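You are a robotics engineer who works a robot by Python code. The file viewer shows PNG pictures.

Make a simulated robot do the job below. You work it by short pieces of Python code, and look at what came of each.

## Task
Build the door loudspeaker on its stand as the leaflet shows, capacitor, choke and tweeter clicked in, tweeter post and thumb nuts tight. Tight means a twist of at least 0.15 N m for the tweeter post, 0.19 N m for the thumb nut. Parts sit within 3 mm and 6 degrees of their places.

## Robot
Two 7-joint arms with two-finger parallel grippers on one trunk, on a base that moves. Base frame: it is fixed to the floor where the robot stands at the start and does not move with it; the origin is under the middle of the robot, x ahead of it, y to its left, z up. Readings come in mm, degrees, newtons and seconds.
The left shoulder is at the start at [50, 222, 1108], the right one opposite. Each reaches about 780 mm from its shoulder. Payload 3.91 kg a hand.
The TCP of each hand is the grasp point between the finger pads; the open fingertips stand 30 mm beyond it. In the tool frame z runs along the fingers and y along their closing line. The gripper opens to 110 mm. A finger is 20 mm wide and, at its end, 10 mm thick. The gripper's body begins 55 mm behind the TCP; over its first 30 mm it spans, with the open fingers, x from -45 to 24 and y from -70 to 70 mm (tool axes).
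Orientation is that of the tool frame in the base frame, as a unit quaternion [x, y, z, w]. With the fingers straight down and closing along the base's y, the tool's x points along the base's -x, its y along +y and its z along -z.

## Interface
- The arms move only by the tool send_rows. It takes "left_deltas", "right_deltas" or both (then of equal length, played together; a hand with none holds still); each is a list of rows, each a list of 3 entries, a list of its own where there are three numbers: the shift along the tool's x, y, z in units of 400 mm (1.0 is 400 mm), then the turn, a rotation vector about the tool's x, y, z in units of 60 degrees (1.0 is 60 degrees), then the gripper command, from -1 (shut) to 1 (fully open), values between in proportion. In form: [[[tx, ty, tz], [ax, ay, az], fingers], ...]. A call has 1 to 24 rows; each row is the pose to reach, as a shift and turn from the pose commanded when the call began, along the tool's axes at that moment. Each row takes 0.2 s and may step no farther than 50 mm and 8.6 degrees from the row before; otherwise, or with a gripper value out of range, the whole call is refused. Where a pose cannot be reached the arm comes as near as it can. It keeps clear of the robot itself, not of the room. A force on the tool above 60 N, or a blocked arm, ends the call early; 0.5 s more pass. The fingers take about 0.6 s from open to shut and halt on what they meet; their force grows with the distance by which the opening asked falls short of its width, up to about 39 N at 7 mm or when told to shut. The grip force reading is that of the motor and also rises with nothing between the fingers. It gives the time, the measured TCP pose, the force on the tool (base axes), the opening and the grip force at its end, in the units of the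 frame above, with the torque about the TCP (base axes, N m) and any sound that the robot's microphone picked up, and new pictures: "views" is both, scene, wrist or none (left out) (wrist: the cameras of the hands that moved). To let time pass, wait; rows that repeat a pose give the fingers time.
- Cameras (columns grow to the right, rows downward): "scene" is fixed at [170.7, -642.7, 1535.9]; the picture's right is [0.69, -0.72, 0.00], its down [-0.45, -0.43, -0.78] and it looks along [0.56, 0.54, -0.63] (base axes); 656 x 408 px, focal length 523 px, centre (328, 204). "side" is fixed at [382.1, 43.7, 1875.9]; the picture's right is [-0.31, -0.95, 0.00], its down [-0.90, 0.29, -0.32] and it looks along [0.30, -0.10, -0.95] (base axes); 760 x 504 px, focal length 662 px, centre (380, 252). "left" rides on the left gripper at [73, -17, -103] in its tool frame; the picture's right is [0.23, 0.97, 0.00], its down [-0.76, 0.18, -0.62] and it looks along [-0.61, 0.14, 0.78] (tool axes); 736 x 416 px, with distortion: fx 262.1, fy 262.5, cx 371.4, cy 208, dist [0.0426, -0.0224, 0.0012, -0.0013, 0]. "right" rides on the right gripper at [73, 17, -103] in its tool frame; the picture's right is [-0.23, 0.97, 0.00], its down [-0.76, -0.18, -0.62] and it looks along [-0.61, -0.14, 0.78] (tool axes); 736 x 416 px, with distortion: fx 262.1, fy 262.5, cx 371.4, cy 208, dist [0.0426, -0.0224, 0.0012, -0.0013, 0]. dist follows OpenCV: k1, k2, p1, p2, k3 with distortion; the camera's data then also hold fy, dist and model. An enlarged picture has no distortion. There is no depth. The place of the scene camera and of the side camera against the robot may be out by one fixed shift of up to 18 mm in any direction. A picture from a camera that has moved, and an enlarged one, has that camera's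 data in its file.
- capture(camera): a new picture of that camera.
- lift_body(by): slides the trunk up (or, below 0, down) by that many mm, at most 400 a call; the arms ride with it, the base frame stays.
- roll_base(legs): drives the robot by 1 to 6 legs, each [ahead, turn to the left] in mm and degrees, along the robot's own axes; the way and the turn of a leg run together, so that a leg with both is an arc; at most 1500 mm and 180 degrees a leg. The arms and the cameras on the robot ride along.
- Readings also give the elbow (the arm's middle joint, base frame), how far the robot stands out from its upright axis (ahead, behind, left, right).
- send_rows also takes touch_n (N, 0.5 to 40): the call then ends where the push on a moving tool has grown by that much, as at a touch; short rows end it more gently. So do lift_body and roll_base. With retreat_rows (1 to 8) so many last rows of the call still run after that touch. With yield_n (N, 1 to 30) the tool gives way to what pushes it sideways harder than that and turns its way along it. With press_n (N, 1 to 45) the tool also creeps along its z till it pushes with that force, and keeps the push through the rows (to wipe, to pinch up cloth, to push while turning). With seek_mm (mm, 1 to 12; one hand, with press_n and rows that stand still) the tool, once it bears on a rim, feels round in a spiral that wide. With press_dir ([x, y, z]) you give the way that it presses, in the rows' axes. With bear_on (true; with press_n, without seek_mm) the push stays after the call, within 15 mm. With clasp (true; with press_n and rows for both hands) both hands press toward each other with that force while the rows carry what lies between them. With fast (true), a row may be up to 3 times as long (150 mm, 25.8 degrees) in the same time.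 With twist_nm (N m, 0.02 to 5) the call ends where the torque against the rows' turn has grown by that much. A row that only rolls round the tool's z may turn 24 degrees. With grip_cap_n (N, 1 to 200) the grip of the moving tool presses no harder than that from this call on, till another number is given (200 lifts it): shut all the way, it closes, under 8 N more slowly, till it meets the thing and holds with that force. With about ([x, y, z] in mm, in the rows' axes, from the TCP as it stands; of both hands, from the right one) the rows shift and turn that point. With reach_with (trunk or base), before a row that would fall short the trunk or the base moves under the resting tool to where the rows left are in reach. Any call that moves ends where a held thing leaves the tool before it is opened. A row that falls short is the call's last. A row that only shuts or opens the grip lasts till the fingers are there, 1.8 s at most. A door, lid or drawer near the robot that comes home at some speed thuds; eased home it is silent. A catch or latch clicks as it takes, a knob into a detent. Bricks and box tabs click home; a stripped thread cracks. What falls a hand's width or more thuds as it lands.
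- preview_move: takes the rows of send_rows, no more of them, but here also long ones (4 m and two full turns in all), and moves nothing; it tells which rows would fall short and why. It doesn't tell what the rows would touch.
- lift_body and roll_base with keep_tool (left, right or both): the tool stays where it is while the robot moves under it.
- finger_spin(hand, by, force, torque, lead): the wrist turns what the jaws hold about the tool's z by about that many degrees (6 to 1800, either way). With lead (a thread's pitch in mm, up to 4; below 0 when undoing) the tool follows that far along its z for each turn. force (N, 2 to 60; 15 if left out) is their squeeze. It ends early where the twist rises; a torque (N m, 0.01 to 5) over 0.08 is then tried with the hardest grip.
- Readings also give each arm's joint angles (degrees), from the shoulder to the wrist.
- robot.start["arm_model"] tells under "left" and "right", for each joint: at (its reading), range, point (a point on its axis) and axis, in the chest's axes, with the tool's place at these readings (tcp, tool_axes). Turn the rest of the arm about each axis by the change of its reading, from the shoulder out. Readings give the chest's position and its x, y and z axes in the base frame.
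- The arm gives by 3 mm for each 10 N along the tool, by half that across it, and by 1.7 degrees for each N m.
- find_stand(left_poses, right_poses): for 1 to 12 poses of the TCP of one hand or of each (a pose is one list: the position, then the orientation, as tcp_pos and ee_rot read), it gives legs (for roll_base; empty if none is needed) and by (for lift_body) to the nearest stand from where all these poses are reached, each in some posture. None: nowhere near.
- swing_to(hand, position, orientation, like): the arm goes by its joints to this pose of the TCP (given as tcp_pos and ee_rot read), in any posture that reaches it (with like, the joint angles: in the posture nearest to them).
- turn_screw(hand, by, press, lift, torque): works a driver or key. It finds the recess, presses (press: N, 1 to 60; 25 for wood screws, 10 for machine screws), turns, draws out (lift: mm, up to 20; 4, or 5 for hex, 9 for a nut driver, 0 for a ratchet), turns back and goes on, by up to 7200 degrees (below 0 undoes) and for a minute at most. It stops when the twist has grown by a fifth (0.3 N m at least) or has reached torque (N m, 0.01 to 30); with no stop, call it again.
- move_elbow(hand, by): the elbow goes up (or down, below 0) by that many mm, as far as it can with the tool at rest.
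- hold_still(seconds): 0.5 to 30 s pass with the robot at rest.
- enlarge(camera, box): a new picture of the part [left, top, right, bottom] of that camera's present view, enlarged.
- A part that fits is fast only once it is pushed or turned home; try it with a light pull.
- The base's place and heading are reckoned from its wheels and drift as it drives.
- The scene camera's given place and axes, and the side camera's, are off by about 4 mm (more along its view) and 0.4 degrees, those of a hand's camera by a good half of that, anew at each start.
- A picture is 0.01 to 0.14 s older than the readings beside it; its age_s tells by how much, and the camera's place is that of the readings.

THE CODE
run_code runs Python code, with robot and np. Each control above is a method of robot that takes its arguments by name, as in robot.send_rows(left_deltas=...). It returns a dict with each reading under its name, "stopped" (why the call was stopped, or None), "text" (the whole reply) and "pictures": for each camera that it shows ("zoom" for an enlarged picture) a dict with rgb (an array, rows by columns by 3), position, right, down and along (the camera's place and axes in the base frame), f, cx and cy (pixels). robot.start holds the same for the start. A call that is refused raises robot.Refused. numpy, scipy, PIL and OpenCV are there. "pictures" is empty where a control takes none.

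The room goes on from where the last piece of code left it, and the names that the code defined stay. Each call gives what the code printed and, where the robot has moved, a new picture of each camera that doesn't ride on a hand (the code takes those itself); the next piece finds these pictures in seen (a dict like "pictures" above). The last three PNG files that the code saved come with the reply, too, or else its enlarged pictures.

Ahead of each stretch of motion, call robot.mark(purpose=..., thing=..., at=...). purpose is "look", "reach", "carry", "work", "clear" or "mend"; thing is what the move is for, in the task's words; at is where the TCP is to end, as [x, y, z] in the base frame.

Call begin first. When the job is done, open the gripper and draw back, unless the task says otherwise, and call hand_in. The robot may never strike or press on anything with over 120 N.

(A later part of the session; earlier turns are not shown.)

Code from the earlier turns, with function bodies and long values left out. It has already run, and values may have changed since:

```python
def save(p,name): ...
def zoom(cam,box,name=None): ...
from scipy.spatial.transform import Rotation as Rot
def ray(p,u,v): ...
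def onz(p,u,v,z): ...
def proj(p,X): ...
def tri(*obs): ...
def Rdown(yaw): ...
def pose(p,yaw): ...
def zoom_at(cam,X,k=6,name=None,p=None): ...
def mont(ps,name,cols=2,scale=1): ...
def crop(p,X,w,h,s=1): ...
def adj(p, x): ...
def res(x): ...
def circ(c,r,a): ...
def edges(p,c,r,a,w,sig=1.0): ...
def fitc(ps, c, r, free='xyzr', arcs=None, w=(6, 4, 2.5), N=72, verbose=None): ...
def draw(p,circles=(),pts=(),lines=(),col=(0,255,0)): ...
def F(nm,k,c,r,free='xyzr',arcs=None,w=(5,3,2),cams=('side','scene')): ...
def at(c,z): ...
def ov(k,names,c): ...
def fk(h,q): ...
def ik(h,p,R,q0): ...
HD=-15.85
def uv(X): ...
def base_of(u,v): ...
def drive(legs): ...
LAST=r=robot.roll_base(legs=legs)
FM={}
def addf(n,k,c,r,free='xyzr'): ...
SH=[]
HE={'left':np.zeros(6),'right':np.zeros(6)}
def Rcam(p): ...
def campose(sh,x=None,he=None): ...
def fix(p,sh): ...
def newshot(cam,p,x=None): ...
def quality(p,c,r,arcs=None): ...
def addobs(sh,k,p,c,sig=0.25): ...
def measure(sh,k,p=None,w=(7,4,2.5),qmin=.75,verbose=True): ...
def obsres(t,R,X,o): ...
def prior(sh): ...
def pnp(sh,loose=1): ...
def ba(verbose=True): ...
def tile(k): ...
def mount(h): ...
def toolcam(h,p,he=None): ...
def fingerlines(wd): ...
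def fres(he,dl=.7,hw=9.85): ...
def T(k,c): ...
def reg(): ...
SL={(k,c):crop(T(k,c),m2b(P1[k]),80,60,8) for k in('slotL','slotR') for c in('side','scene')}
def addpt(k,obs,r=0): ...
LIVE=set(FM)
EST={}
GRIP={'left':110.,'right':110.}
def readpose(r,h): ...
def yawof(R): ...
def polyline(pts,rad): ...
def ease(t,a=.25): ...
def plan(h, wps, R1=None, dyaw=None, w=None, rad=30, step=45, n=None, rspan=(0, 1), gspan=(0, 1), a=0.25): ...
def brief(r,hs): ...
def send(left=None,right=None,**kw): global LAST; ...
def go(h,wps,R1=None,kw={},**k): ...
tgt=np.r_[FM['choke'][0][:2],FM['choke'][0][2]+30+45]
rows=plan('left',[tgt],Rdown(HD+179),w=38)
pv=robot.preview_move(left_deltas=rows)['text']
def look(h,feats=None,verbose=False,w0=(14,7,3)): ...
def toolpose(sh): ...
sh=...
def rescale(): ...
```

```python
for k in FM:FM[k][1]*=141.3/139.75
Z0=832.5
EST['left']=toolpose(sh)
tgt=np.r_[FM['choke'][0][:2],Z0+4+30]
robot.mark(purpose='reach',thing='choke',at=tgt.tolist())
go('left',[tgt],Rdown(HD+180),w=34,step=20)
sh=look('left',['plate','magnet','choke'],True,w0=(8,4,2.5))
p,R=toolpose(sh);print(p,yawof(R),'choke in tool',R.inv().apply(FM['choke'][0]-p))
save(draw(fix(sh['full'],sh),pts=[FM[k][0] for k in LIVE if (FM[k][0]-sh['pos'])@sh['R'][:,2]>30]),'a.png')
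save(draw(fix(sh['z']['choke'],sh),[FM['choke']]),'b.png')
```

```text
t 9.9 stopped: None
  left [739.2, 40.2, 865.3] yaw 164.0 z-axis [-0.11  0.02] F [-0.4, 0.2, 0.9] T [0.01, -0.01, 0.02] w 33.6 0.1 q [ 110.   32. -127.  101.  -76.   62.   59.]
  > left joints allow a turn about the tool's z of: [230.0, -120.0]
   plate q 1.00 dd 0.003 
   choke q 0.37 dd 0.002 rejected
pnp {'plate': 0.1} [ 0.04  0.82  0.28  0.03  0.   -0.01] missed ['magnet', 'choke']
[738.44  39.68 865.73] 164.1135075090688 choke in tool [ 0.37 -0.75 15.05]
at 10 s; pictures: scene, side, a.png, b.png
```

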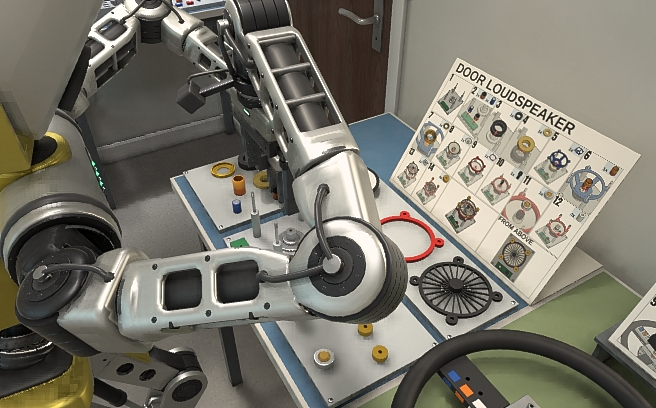

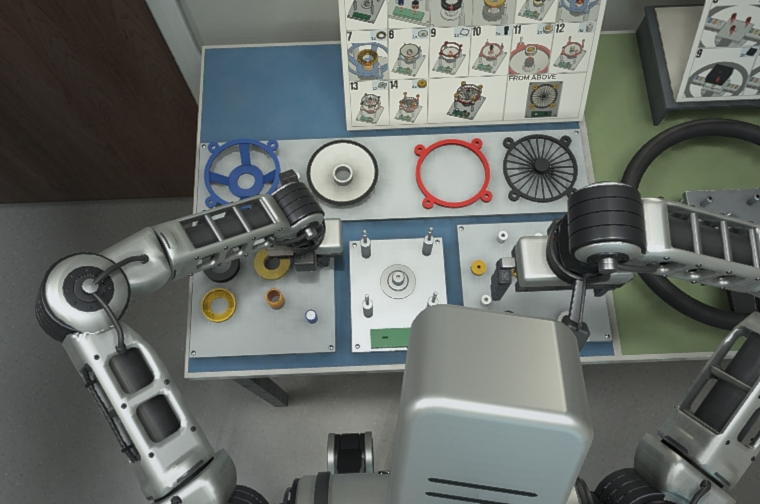

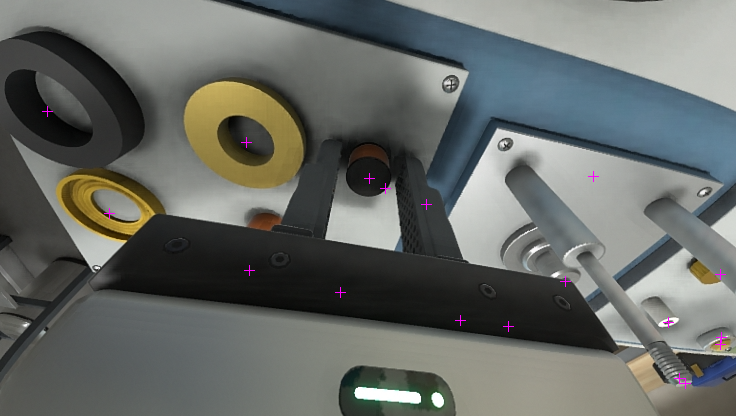

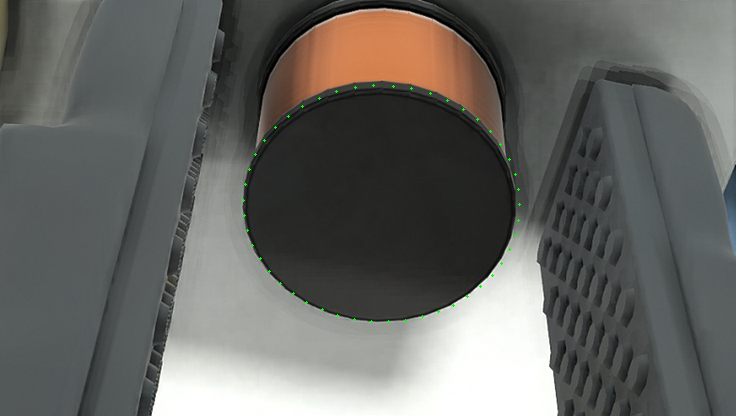

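```python
def grip(h,w=0,cap=None,n=1):
    kw={} if cap is None else {'grip_cap_n':cap}
    e=EST[h];r=send(**{h:[[[0,0,0],[0,0,0],w/55-1]]*n},**kw);EST[h]=e;return r
EST['left']=toolpose(sh)
grip('left',0)
def held(h,c,r,free='xy',arcs=None,w=(12,6,3),k=6,name=None):
    full=toolcam(h,robot.capture(camera=h)['pictures'][h]);p=toolcam(h,zoom_at(h,c,k,p=full))
    c1,r1=fitc(p,c,r,free,[arcs] if arcs else None,w=w,verbose='held')
    if name:save(draw(p,[(c1,r1)]),name)
    return c1,r1,p
c0,_,ph0=held('left',[0.4,0,15.5],12,'xy',(100,260),name='a.png')
LIVE.discard('choke')
p=EST['left'][0].copy();tgt=p+[0,0,50]
robot.mark(purpose='carry',thing='choke',at=[*FM['slotR'][0][:2],877.])
go('left',[tgt],step=20)
sh=look('left',['plate','magnet','pole','sp3','post'],w0=(8,4,2.5))
pz=zoom_at('left',at(FM['choke'][0],Z0),6,'b.png',p=fix(sh['full'],sh))
c1,_,ph1=held('left',c0,12,'xy',(100,260),name='c.png')
```

```text
t 10.5 stopped: None
  left [739.3, 40.2, 865.4] yaw 164.0 z-axis [-0.11  0.02] F [-0.1, 0.0, 0.6] T [-0.01, 0.02, -0.01] w 22.5 38.8 q [ 110.   32. -127.  101.  -76.   62.   59.]
  > left joints allow a turn about the tool's z of: [230.0, -120.0]
held [ 0.04 -0.05 15.5 ] dia 24.00 n 31 med 0.28
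t 11.8 stopped: None
  left [739.4, 40.8, 914.1] yaw 164.0 z-axis [-0.11  0.02] F [0.0, -0.8, -1.1] T [0.01, -0.02, 0.01] w 22.5 38.3 q [ 115.   34. -124.  102.  -72.   68.   58.]
  > left joints allow a turn about the tool's z of: [230.0, -120.0]
pnp {'plate': 0.4, 'magnet': 0.5, 'pole': 0.5, 'sp3': 0.0, 'post': 0.3} [-0.69 -0.5  -0.12  0.15 -0.02  0.01] missed []
held [ 0.03 -0.06 15.5 ] dia 24.00 n 31 med 0.27
at 12 s; pictures: scene, side, a.png, b.png, c.png
```

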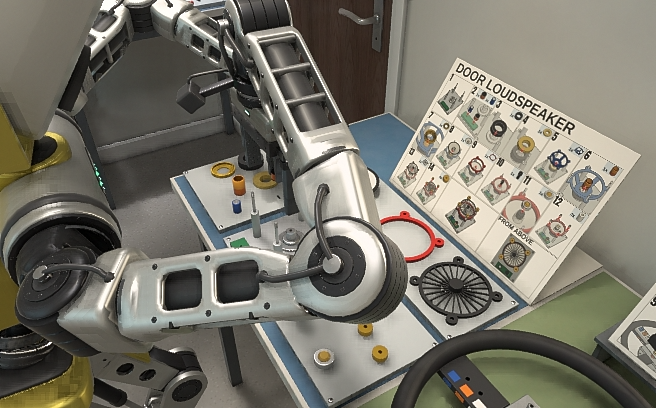

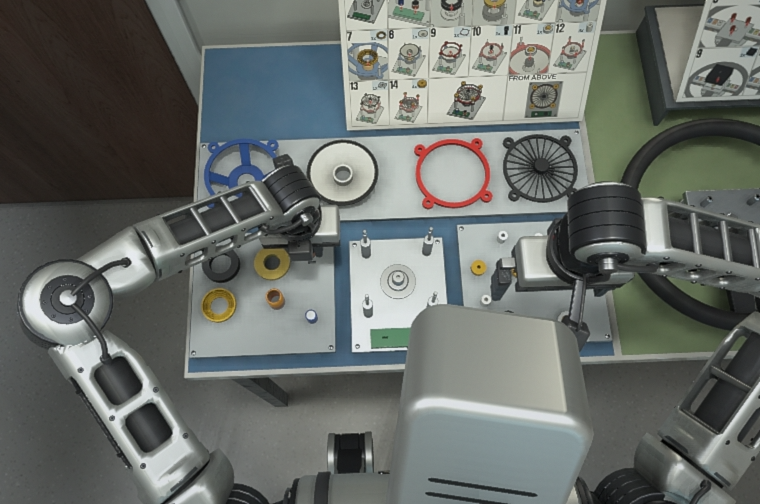

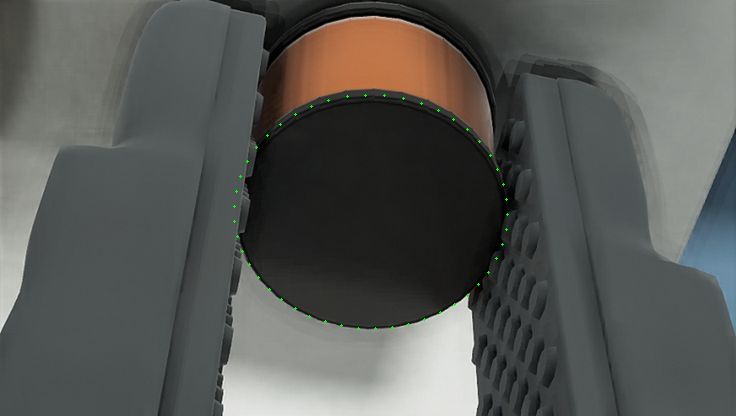

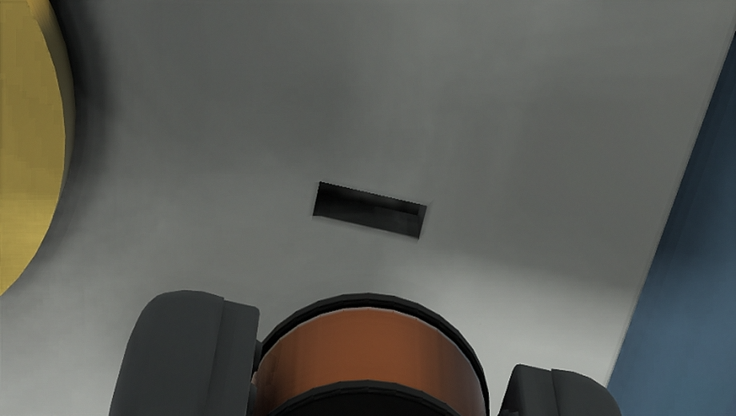

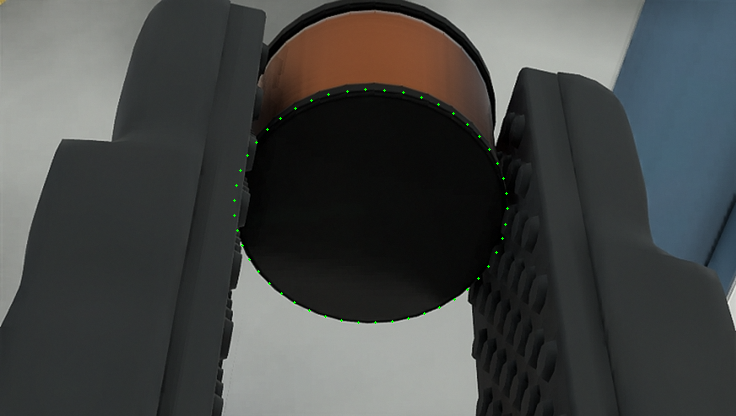

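```python
ba()
def rect(p,cs,z):
    X=np.array([onz(p,u,v,z) for u,v in cs]);d=(X[1]-X[0])+(X[2]-X[3])
    print('centre',X.mean(0),'long dir %.1f'%np.degrees(np.arctan2(d[1],d[0])),'size',np.linalg.norm(d)/2,np.linalg.norm(X[3]-X[0]+X[2]-X[1])/2);return X.mean(0),np.degrees(np.arctan2(d[1],d[0]))
rect(fix(pz,sh),[(320,182),(427,205),(420,239),(313,215)],Z0)
print(FM['choke'][0],toolpose(sh)[0],yawof(toolpose(sh)[1]))
rect(fix(SL['slotR','scene'],SH[1]),[(278,160),(412,362),(335,396),(200,193)],FM['slotR'][0][2])
rect(fix(SL['slotL','scene'],SH[1]),[(295,183),(380,312),(303,343),(220,212)],FM['slotR'][0][2])
rescale()
```

```text
HE {'left': array([ 1.  ,  0.68,  1.22,  0.11, -0.1 , -0.17]), 'right': array([-0.42, -0.43, -0.92,  0.13,  0.08,  0.11])} sd [0.25 0.24 0.33 0.07 0.08 0.08 0.34 0.32 0.36 0.11 0.11 0.09]
0 side [  4.77 -10.29  -5.15   0.17  -0.15  -0.08] n 36 med 0.2 {}
1 scene [  7.16 -11.37  -6.06  -0.07   0.17   0.22] n 35 med 0.2 {}
2 left [-0.08  0.26  0.35 -0.03 -0.01  0.02] n 23 med 0.2 {}
3 right [ 0.2   0.05 -0.02  0.05 -0.01 -0.02] n 27 med 0.2 {}
4 left [ 0.12 -0.29 -0.27 -0.12  0.01  0.  ] n 7 med 0.1 {}
5 left [ 0.23  0.55  0.19  0.03 -0.01 -0.02] n 1 med 0.1 {}
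6 left [-0.51 -0.49 -0.2   0.06 -0.02  0.01] n 5 med 0.3 {}
centre [739.29  39.97 832.5 ] long dir -105.5 size 13.31794521326576 4.275620096684508
[739.1   40.09 850.5 ] [739.1   40.21 915.76] 164.04759759140552
centre [566.99 -80.17 842.9 ] long dir -105.4 size 12.554984779196745 3.2868414001154
centre [580.1  -34.11 842.9 ] long dir -105.9 size 8.562747240611658 3.265039647309544
diag 141.20072368916044
at 12 s; pictures: none, as the robot has not moved
```

```python
U=np.array([np.cos(np.radians(HD)),np.sin(np.radians(HD)),0]);V=np.array([-U[1],U[0],0]);EZ=np.array([0,0,1.])
def st(u,v,z):return at(FM['pole'][0]+u*U+v*V,z)
def rel(X):d=np.array(X)-FM['pole'][0];return np.array([d@U,d@V,X[2]])
print(rel(FM['slotR'][0]),rel(FM['slotL'][0]),rel(FM['cap'][0]),rel(EST['left'][0]))
EST['left']=toolpose(sh)
tgt=at(FM['slotR'][0],912)
robot.mark(purpose='carry',thing='choke',at=tgt.tolist())
f,L=polyline([EST['left'][0],st(-100,135,922),tgt],110);print(min(np.linalg.norm((f(t)-FM['studNL'][0])[:2]) for t in np.linspace(0,1,50)))
go('left',[st(-100,135,922),tgt],Rdown(HD+180-.2),rad=110,step=40)
sh=look('left')
pz=zoom_at('left',FM['slotR'][0],6,p=fix(sh['full'],sh));pz2=zoom_at('left',FM['slotL'][0],6,p=fix(sh['full'],sh))
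def slotlines(k):
    c=FM[k][0];a=(12.6 if k=='slotR' else 8.6)/2;b=1.65;q=[c+s*a*V+t*b*U for s,t in((1,1),(1,-1),(-1,-1),(-1,1))];return [(q[i],q[(i+1)%4]) for i in range(4)]
save(sh['full'],'a.png');mont([pz,pz2,draw(fix(pz,sh),lines=slotlines('slotR')),draw(fix(pz2,sh),lines=slotlines('slotL'))],'b.png')
```

```text
[-92.85 -22.94 842.9 ] [-92.8   25.02 842.84] [-55.01 139.78 857.22] [ 39.99 140.55 914.1 ]
44.38203113187444
t 14.0 stopped: None
  left [567.4, -80.5, 912.9] yaw 164.0 z-axis [-0.11  0.02] F [0.1, -0.3, -0.1] T [0.0, -0.02, 0.01] w 22.5 38.7 q [ 117.    9. -115.  115.  -72.   62.   95.]
  > left joints allow a turn about the tool's z of: [270.0, -130.0]
at 14 s; pictures: scene, side, a.png, b.png
```

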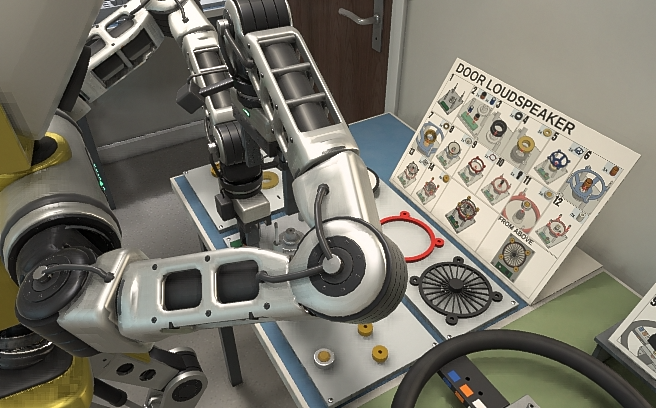

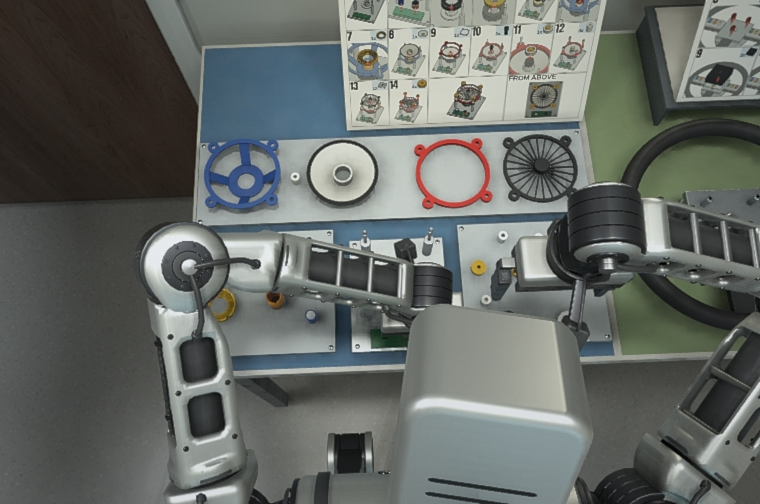

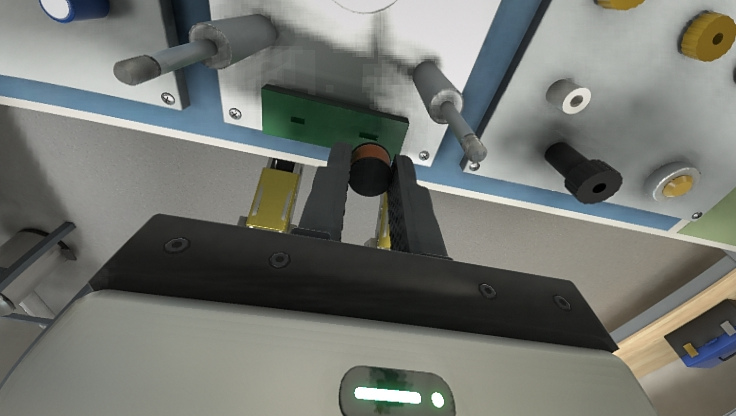

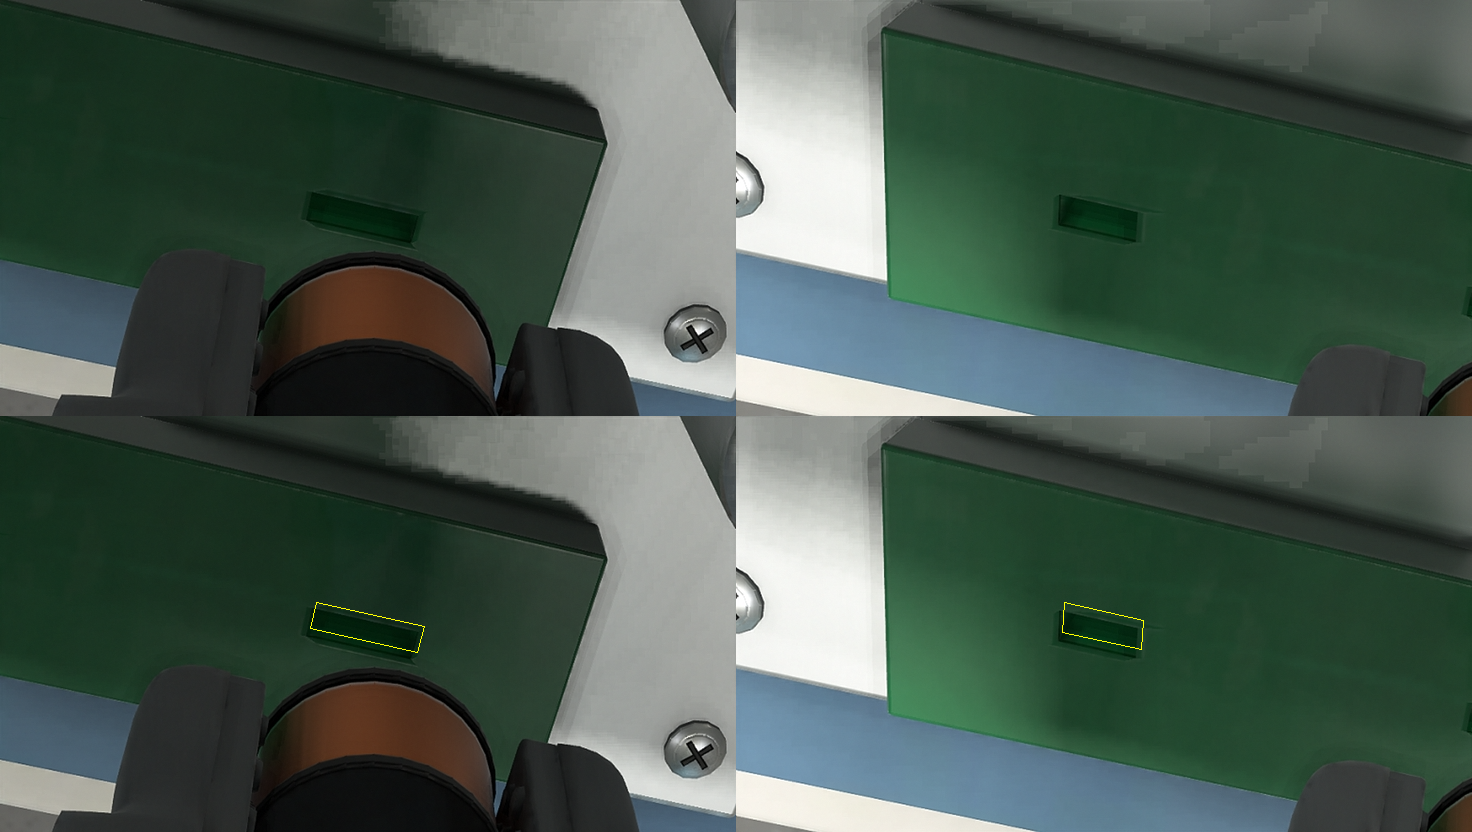

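```python
for k in('post','sp3','nut2','nut3','cap'):measure(sh,k,w=(14,7,3))
print(pnp(sh),sh['x'])
def bright(p,g=.5):
    q=dict(p);q.pop('_f',None);a=p['rgb']/255.;a=a**g;a=(a-a.min())/(np.percentile(a,99.5)-a.min());q['rgb']=(255*np.clip(a,0,1)).astype(np.uint8);return q
A=bright(crop(fix(pz,sh),FM['slotR'][0],160,90,4));B=bright(crop(fix(pz2,sh),FM['slotL'][0],160,90,4))
mont([A,B,draw(A,lines=slotlines('slotR')),draw(B,lines=slotlines('slotL'))],'a.png')
print(toolpose(sh)[0],tgt)
```

```text
post q 0.93 dd -0.021 
   sp3 q 1.00 dd 0.004 
   nut2 q 0.95 dd -0.024 
{'post': np.float64(0.3), 'sp3': np.float64(0.2), 'nut2': np.float64(0.1)} [ 0.39 -0.64 -0.29 -0.03 -0.05 -0.  ]
[567.25 -81.79 913.1 ] [566.96 -80.19 912.  ]
at 14 s; pictures: a.png
```

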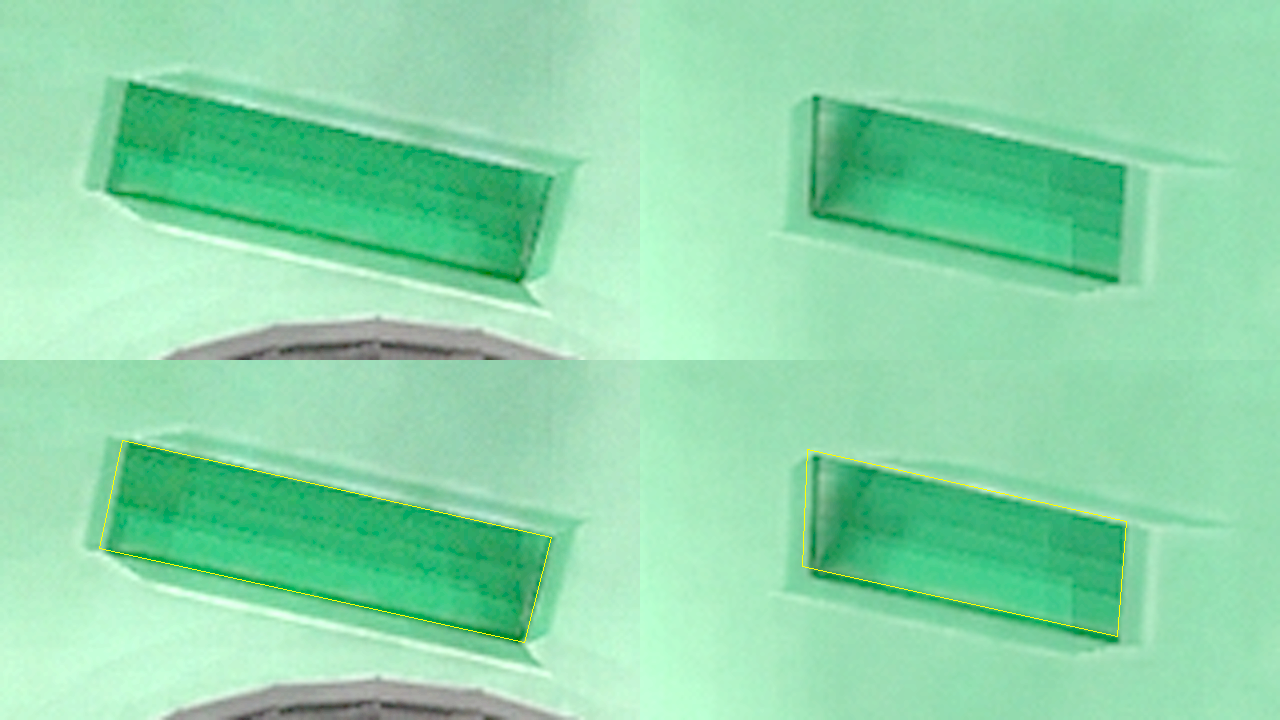

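```python
def addpix(sh,k,p,u,v,mm=.06):
    p=fix(p,sh);o,d=ray(p,u,v);L=np.linalg.norm(FM[k][0]-o);addobs(sh,k,p,o+d*L,p['f']*mm/L)
addpix(sh,'slotR',A,327,182);addpix(sh,'slotL',B,328,189)
ba(False);EST['left']=toolpose(sh);print(EST['left'][0],FM['slotR'][0])
ZB=FM['slotR'][0][2]+.5
def tcp_for(c_tool,X,R):return np.array(X)-R.apply(c_tool)
R1=Rdown(HD+180-.2)
tgt=tcp_for([c1[0],c1[1],33.3],at(FM['slotR'][0],ZB+12),R1)
go('left',[tgt],R1,step=12)
sh=look('left',['post','sp3','nut2'],w0=(8,4,2.5));p,R=toolpose(sh);print(p-tgt,yawof(R))
save(sh['full'],'a.png')
```

```text
[567.22 -81.56 913.24] [566.84 -80.02 842.97]
t 14.9 stopped: None
  left [567.0, -79.6, 887.4] yaw 164.0 z-axis [-0.11  0.02] F [-0.2, 0.7, 0.0] T [0.0, -0.02, -0.01] w 22.5 39.2 q [ 114.    8. -118.  115.  -76.   59.   97.]
  > left joints allow a turn about the tool's z of: [270.0, -120.0]
pnp {'post': 0.4, 'sp3': 0.4} [0.68 0.63 0.3  0.01 0.   0.02] missed ['nut2']
[ 0.62  0.53 -0.65] 164.08654154167195
at 15 s; pictures: scene, side, a.png
```

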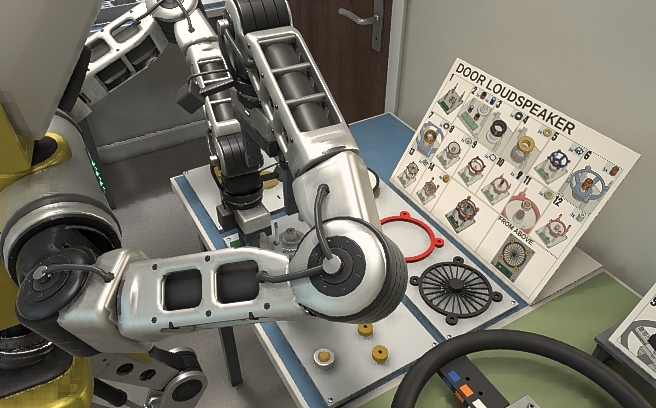

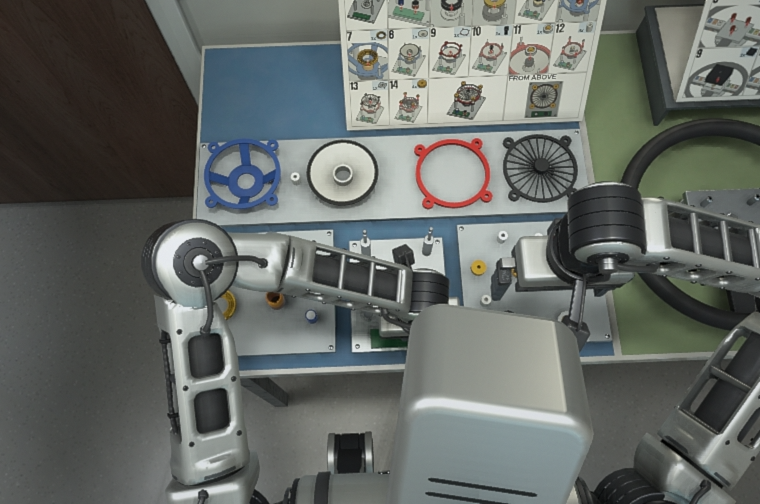

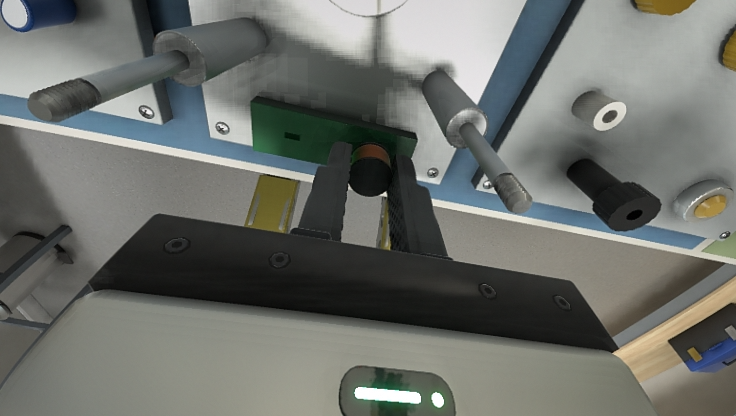

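```python
measure(sh,'cap',w=(8,4,2.5))
pz2=zoom_at('left',FM['slotL'][0],6,p=fix(sh['full'],sh));B=bright(crop(fix(pz2,sh),FM['slotL'][0],160,90,4))
mont([B,draw(B,lines=slotlines('slotL'))],'a.png')
```

```text
at 15 s; pictures: a.png
```

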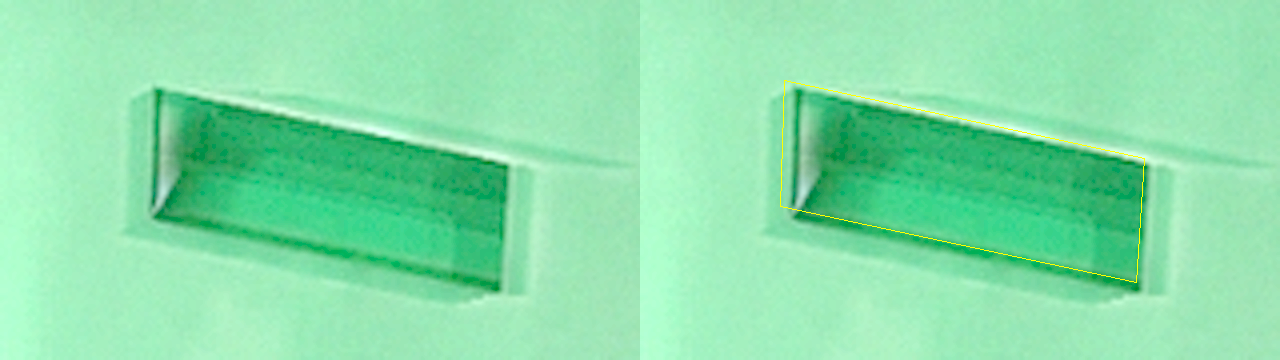

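```python
addpix(sh,'slotL',B,328,190);print(pnp(sh));EST['left']=p,R=toolpose(sh);print(p-tgt)
seat=tcp_for([c1[0],c1[1],33.3],at(FM['slotR'][0],ZB),R1)
robot.mark(purpose='work',thing='choke',at=seat.tolist())
def feed(h,end,first=2.0,dz=2.0,R1=None,**kw):
    # sideways correction in the first row, then straight down in short rows
    p0,R0=EST[h];end=np.array(end,float);n=max(1,int(np.ceil((p0[2]-first-end[2])/dz)))
    rv=[0,0,0] if R1 is None else (np.degrees((R0.inv()*R1).as_rotvec())/60).tolist()
    rows=[[(R0.inv().apply(at(end,z)-p0)/400).tolist(),rv,GRIP[h]/55-1] for z in np.linspace(p0[2]-first,end[2],n+1)]
    return send(**{h:rows},**kw)
feed('left',seat-[0,0,1],first=1,touch_n=5);print('seat',seat)
sh=look('left',['post','sp3'],w0=(10,5,2.5));print(toolpose(sh)[0]-seat)
c2,_,ph=held('left',c1,12,'xy',(100,260),k=4,name='a.png')
```

```text
{'post': np.float64(0.3), 'sp3': np.float64(0.3), 'slotL': np.float64(0.3)}
[ 0.79  0.63 -0.58]
t 17.1 stopped: stopped in row 7 (left hand): the force on the tool changed by as much as was asked; the commanded pose now lies on the row's line, as far along as the tool got
  left [565.5, -78.9, 875.8] yaw 164.0 z-axis [-0.13 -0.1 ] F [0.0, -0.3, 0.0] T [-0.03, -0.01, 0.0] w 22.5 39.2 q [ 113.    7. -119.  115.  -77.   58.   98.]
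  > left joints allow a turn about the tool's z of: [270.0, -110.0]
  > heard: snap
  > stopped in row 7 (left hand): the force on the tool changed by as much as was asked; the commanded pose now lies on the row's line, as far along as the tool got
seat [566.8  -80.07 876.77]
pnp {'post': 0.0, 'sp3': 0.1} [ 0.24 -0.3   0.06 -0.01 -0.01  0.01] missed []
[-0.22 -0.04  0.09]
held [ 0.11 -0.06 15.5 ] dia 24.00 n 32 med 0.25
at 17 s; pictures: scene, side, a.png
```

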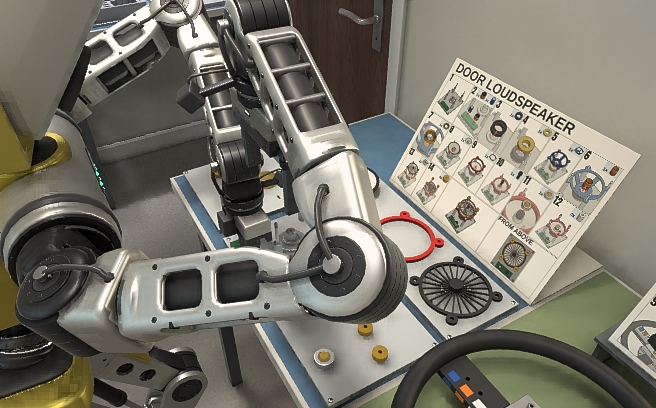

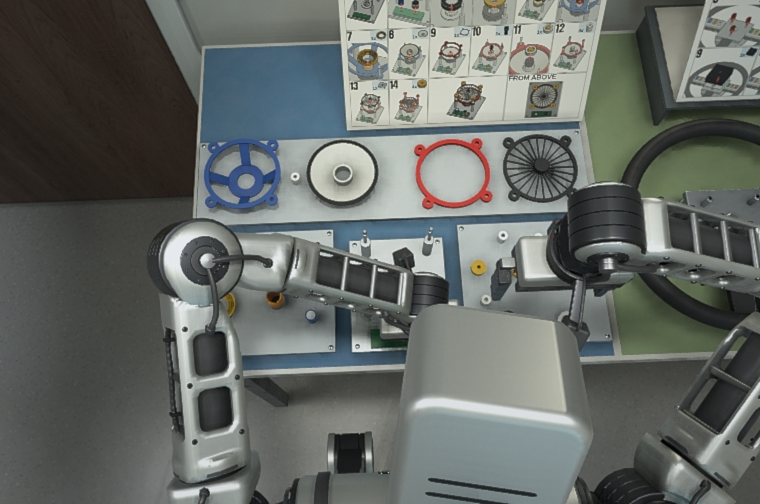

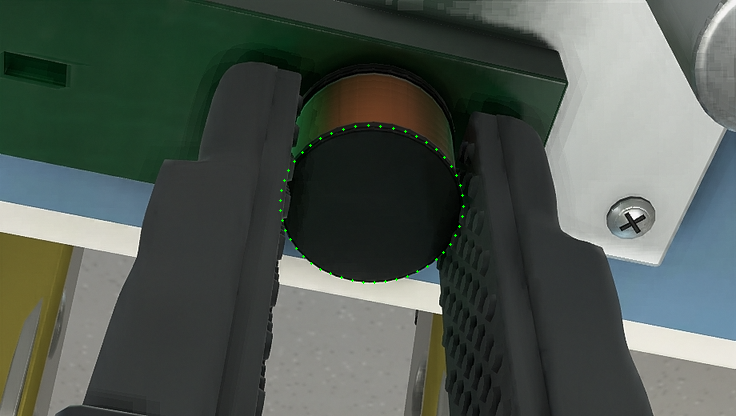

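```python
def pull(h,mm=1.3):
    e=EST[h];r=send(**{h:[[[0,0,-mm/400],[0,0,0],GRIP[h]/55-1]]*3});EST[h]=e;return r
EST['left']=toolpose(sh)
r=pull('left',1.4)
sh=look('left',['post','sp3'],w0=(10,5,2.5));print(toolpose(sh)[0]-seat)
```

```text
t 17.7 stopped: None
  left [565.5, -78.8, 875.8] yaw 164.0 z-axis [-0.02 -0.11] F [1.2, -2.2, -5.5] T [-0.08, -0.01, -0.04] w 22.5 38.6 q [ 113.    7. -119.  115.  -78.   58.   98.]
  > left joints allow a turn about the tool's z of: [270.0, -110.0]
pnp {'post': 0.1, 'sp3': 0.1} [ 0.16 -0.42 -0.   -0.01 -0.01  0.01] missed []
[-0.25  0.    0.09]
at 18 s; pictures: scene, side, 217_zoom.png, 218_zoom.png
```

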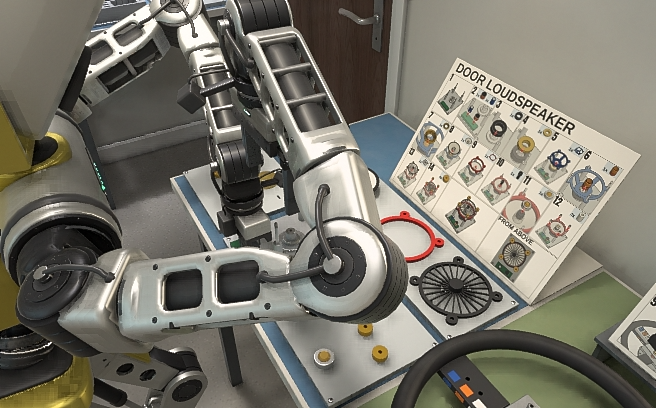

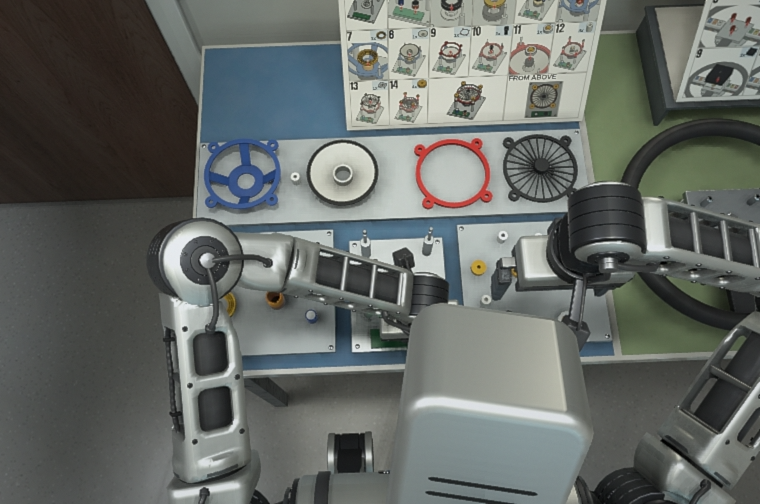

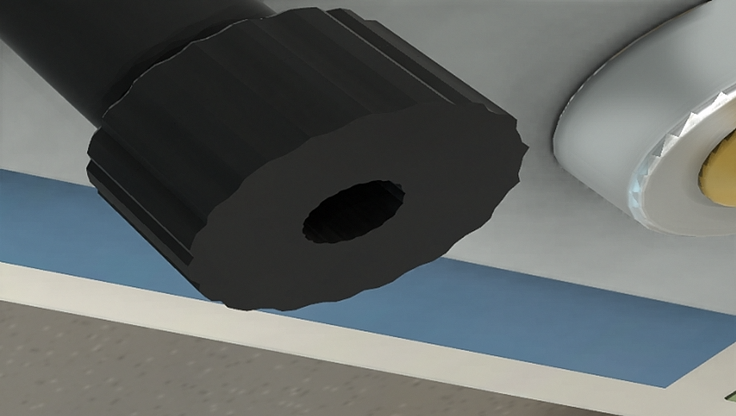

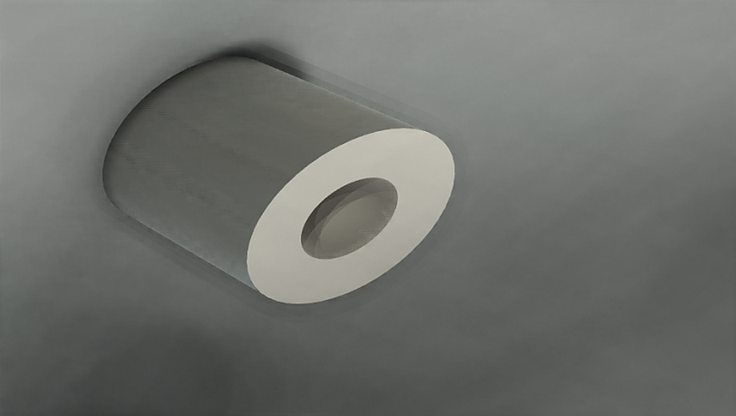

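```python
p=EST['left'][0]
robot.mark(purpose='clear',thing='choke',at=at(p,910).tolist())
grip('left',34)
tgt=at(FM['cap'][0],905)
robot.mark(purpose='reach',thing='capacitor',at=tgt.tolist())
go('left',[at(p,918),st(-100,95,920),tgt],Rdown(HD+180),w=28,rad=[25,60],gspan=(.4,1),step=40)
sh=look('left',['cap','coil','spider'],True,w0=(14,7,3));p,R=toolpose(sh);print(p-tgt)
save(sh['full'],'a.png');save(draw(fix(sh['z']['cap'],sh),[FM['cap']]),'b.png')
```

```text
t 18.7 stopped: None
  left [565.5, -78.9, 875.8] yaw 164.0 z-axis [-0.13 -0.1 ] F [0.1, 0.2, 0.1] T [0.03, 0.01, 0.01] w 34.4 0.1 q [ 113.    7. -119.  115.  -78.   58.   98.]
  > left joints allow a turn about the tool's z of: [270.0, -110.0]
t 20.8 stopped: None
  left [647.8, 68.0, 906.5] yaw 164.0 z-axis [0.05 0.34] F [-0.5, -1.1, 0.0] T [0.01, 0.0, -0.01] w 28.1 0.0 q [ 120.   41. -126.  125.  -80.   65.   74.]
  > left joints allow a turn about the tool's z of: [240.0, -100.0]
   cap q 1.00 dd 0.001 
   coil q 1.00 dd 0.001 
pnp {'cap': 0.3, 'coil': 0.4} [ 0.21  0.39  0.91  0.02 -0.01  0.03] missed ['spider']
[-0.52  1.28  1.39]
at 21 s; pictures: scene, side, a.png, b.png
```

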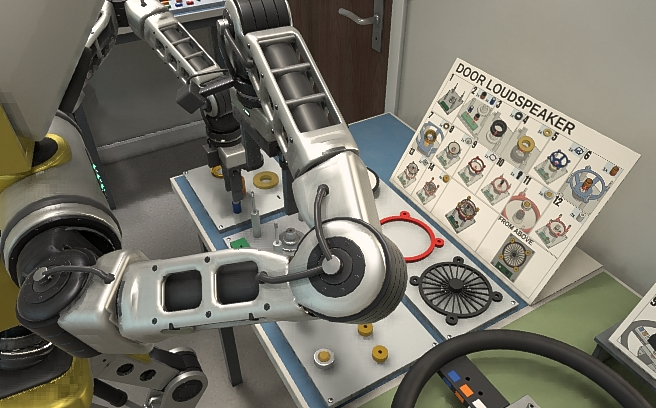

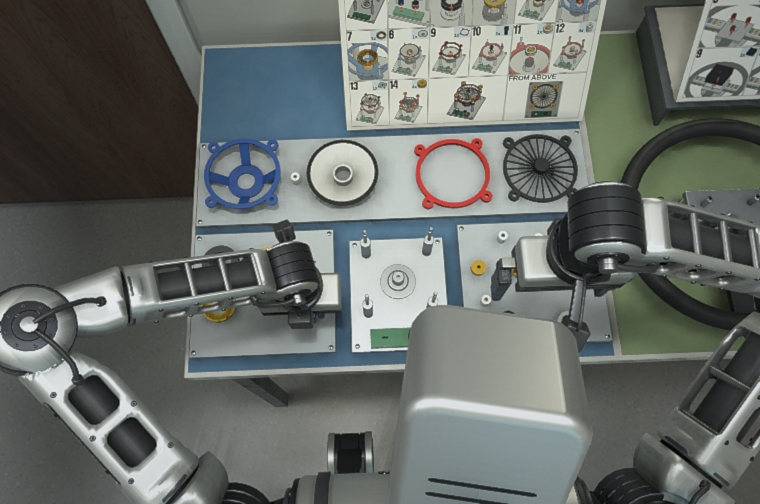

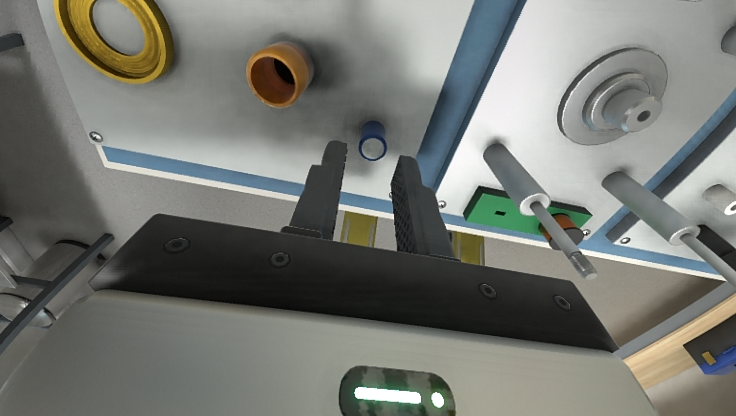

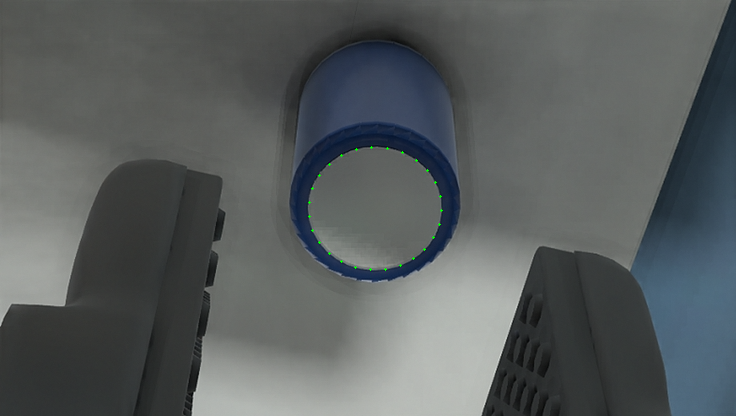

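```python
for k in('pole','sp3'):measure(sh,k,w=(8,4,2.5))
print(pnp(sh));EST['left']=toolpose(sh);print(EST['left'][0]-tgt)
tgt=at(FM['cap'][0],Z0+6+30)
robot.mark(purpose='reach',thing='capacitor',at=tgt.tolist())
go('left',[tgt],Rdown(HD+180),step=16)
sh=look('left',['cap','coil','pole'],w0=(10,5,2.5));p,R=EST['left']=toolpose(sh);ct=R.inv().apply(FM['cap'][0]-p);print('cap in tool',ct)
assert abs(ct[0])<2 and abs(ct[1])<2
grip('left',0)
c0,_,ph0=held('left',[ct[0],0,ct[2]],FM['cap'][1],'xyz',name='a.png')
LIVE.discard('cap')
robot.mark(purpose='carry',thing='capacitor',at=[*FM['slotL'][0][:2],879.])
go('left',[p+[0,0,42]],step=18)
sh=look('left',['coil','pole','sp3'],w0=(8,4,2.5))
pz=zoom_at('left',at(FM['cap'][0],Z0),6,'b.png',p=fix(sh['full'],sh))
c1,_,ph1=held('left',c0,FM['cap'][1],'xyz')
```

```text
pole q 1.00 dd -0.020 
{'cap': np.float64(0.5), 'coil': np.float64(0.4), 'pole': np.float64(0.2)}
[-0.51  1.26  1.32]
t 22.0 stopped: None
  left [647.1, 65.6, 868.7] yaw 164.3 z-axis [ 0.08 -0.24] F [0.7, 0.2, 0.0] T [-0.01, 0.0, -0.03] w 28.1 0.0 q [ 112.   41. -126.  124.  -87.   63.   78.]
  > left joints allow a turn about the tool's z of: [250.0, -100.0]
pnp {'cap': 0.5, 'coil': 0.2, 'pole': 0.3} [-0.07  0.03  0.51  0.09  0.02  0.08] missed []
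cap in tool [ 0.43 -0.99 12.44]
t 22.5 stopped: None
  left [647.1, 65.7, 869.1] yaw 164.3 z-axis [ 0.1  -0.13] F [0.6, 0.2, 1.7] T [0.0, -0.01, 0.0] w 16.4 38.3 q [ 113.   41. -126.  124.  -87.   63.   78.]
  > left joints allow a turn about the tool's z of: [250.0, -100.0]
held [ 0.99 -0.06 11.98] dia 13.87 n 72 med 0.24
t 23.6 stopped: None
  left [646.1, 65.1, 912.4] yaw 164.3 z-axis [ 0.08 -0.24] F [0.3, -0.8, -0.4] T [-0.01, -0.03, -0.01] w 16.4 39.5 q [ 117.   43. -122.  125.  -81.   68.   75.]
  > left joints allow a turn about the tool's z of: [240.0, -100.0]
pnp {'pole': 0.2, 'sp3': 0.1} [-1.1   0.32 -0.34  0.06  0.01 -0.01] missed ['coil']
held [ 0.98 -0.06 12.  ] dia 13.87 n 72 med 0.23
at 24 s; pictures: scene, side, a.png, b.png
```

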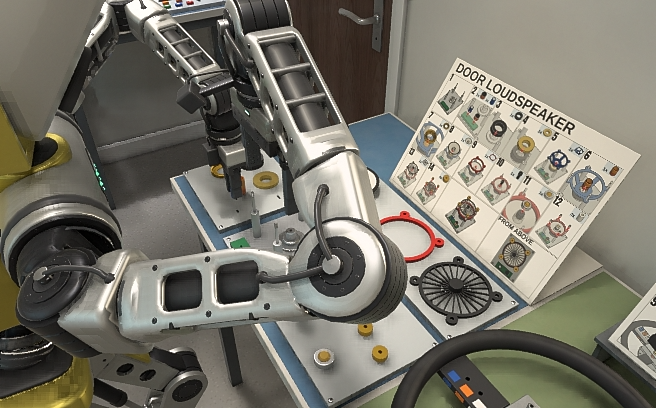

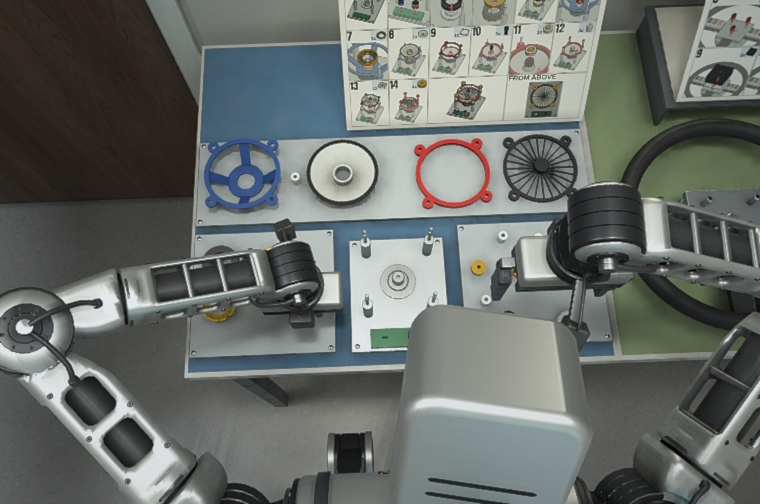

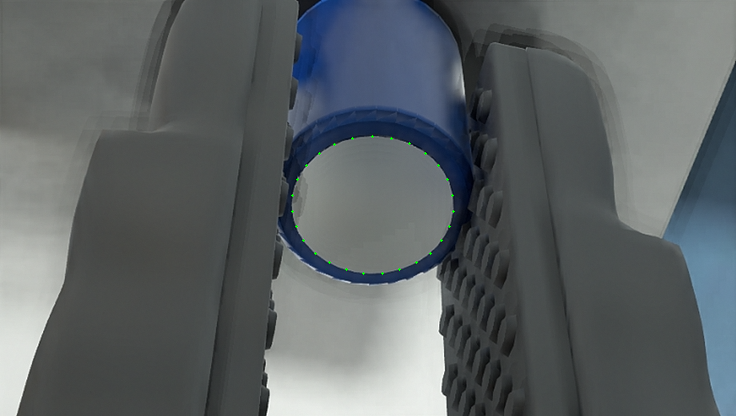

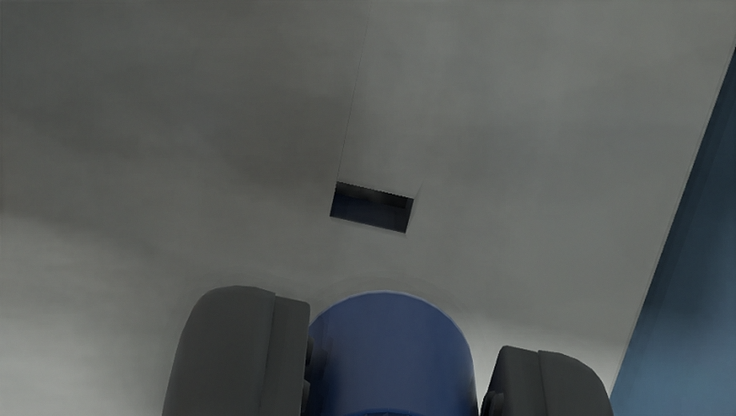

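```python
rect(fix(pz,sh),[(337,182),(413,199),(405,233),(330,216)],Z0)
ba(False);EST['left']=toolpose(sh)
cb=np.array([0.8,-0.06,12.2+FM['cap'][0][2]-Z0]);print(cb)
R1=Rdown(HD+180)
tgt=tcp_for(cb,at(FM['slotL'][0],ZB+27),R1)
robot.mark(purpose='carry',thing='capacitor',at=tgt.tolist())
go('left',[st(-98,105,915),tgt],R1,rad=60,step=35)
sh=look('left',['post','sp3','nut2','coil'],w0=(14,7,3))
pz2=zoom_at('left',FM['slotL'][0],6,p=fix(sh['full'],sh));B=bright(crop(fix(pz2,sh),FM['slotL'][0],160,90,4))
mont([B,draw(B,lines=slotlines('slotL'))],'a.png');save(sh['full'],'b.png');print(toolpose(sh)[0]-tgt)
```

```text
centre [647.84  66.14 832.5 ] long dir -105.7 size 9.226888691124154 4.279649927749415
[ 0.8  -0.06 36.75]
t 25.1 stopped: None
  left [580.6, -33.8, 907.1] yaw 164.4 z-axis [-0.36 -0.07] F [-0.5, 0.3, 0.0] T [0.01, 0.0, -0.01] w 16.4 39.3 q [ 113.   20. -115.  122.  -79.   65.   95.]
  > left joints allow a turn about the tool's z of: [260.0, -120.0]
pnp {'post': 0.1, 'sp3': 0.2} [-0.59 -0.09  0.24 -0.02  0.01 -0.05] missed ['nut2', 'coil']
[1.25 0.22 0.11]
at 25 s; pictures: scene, side, a.png, b.png
```

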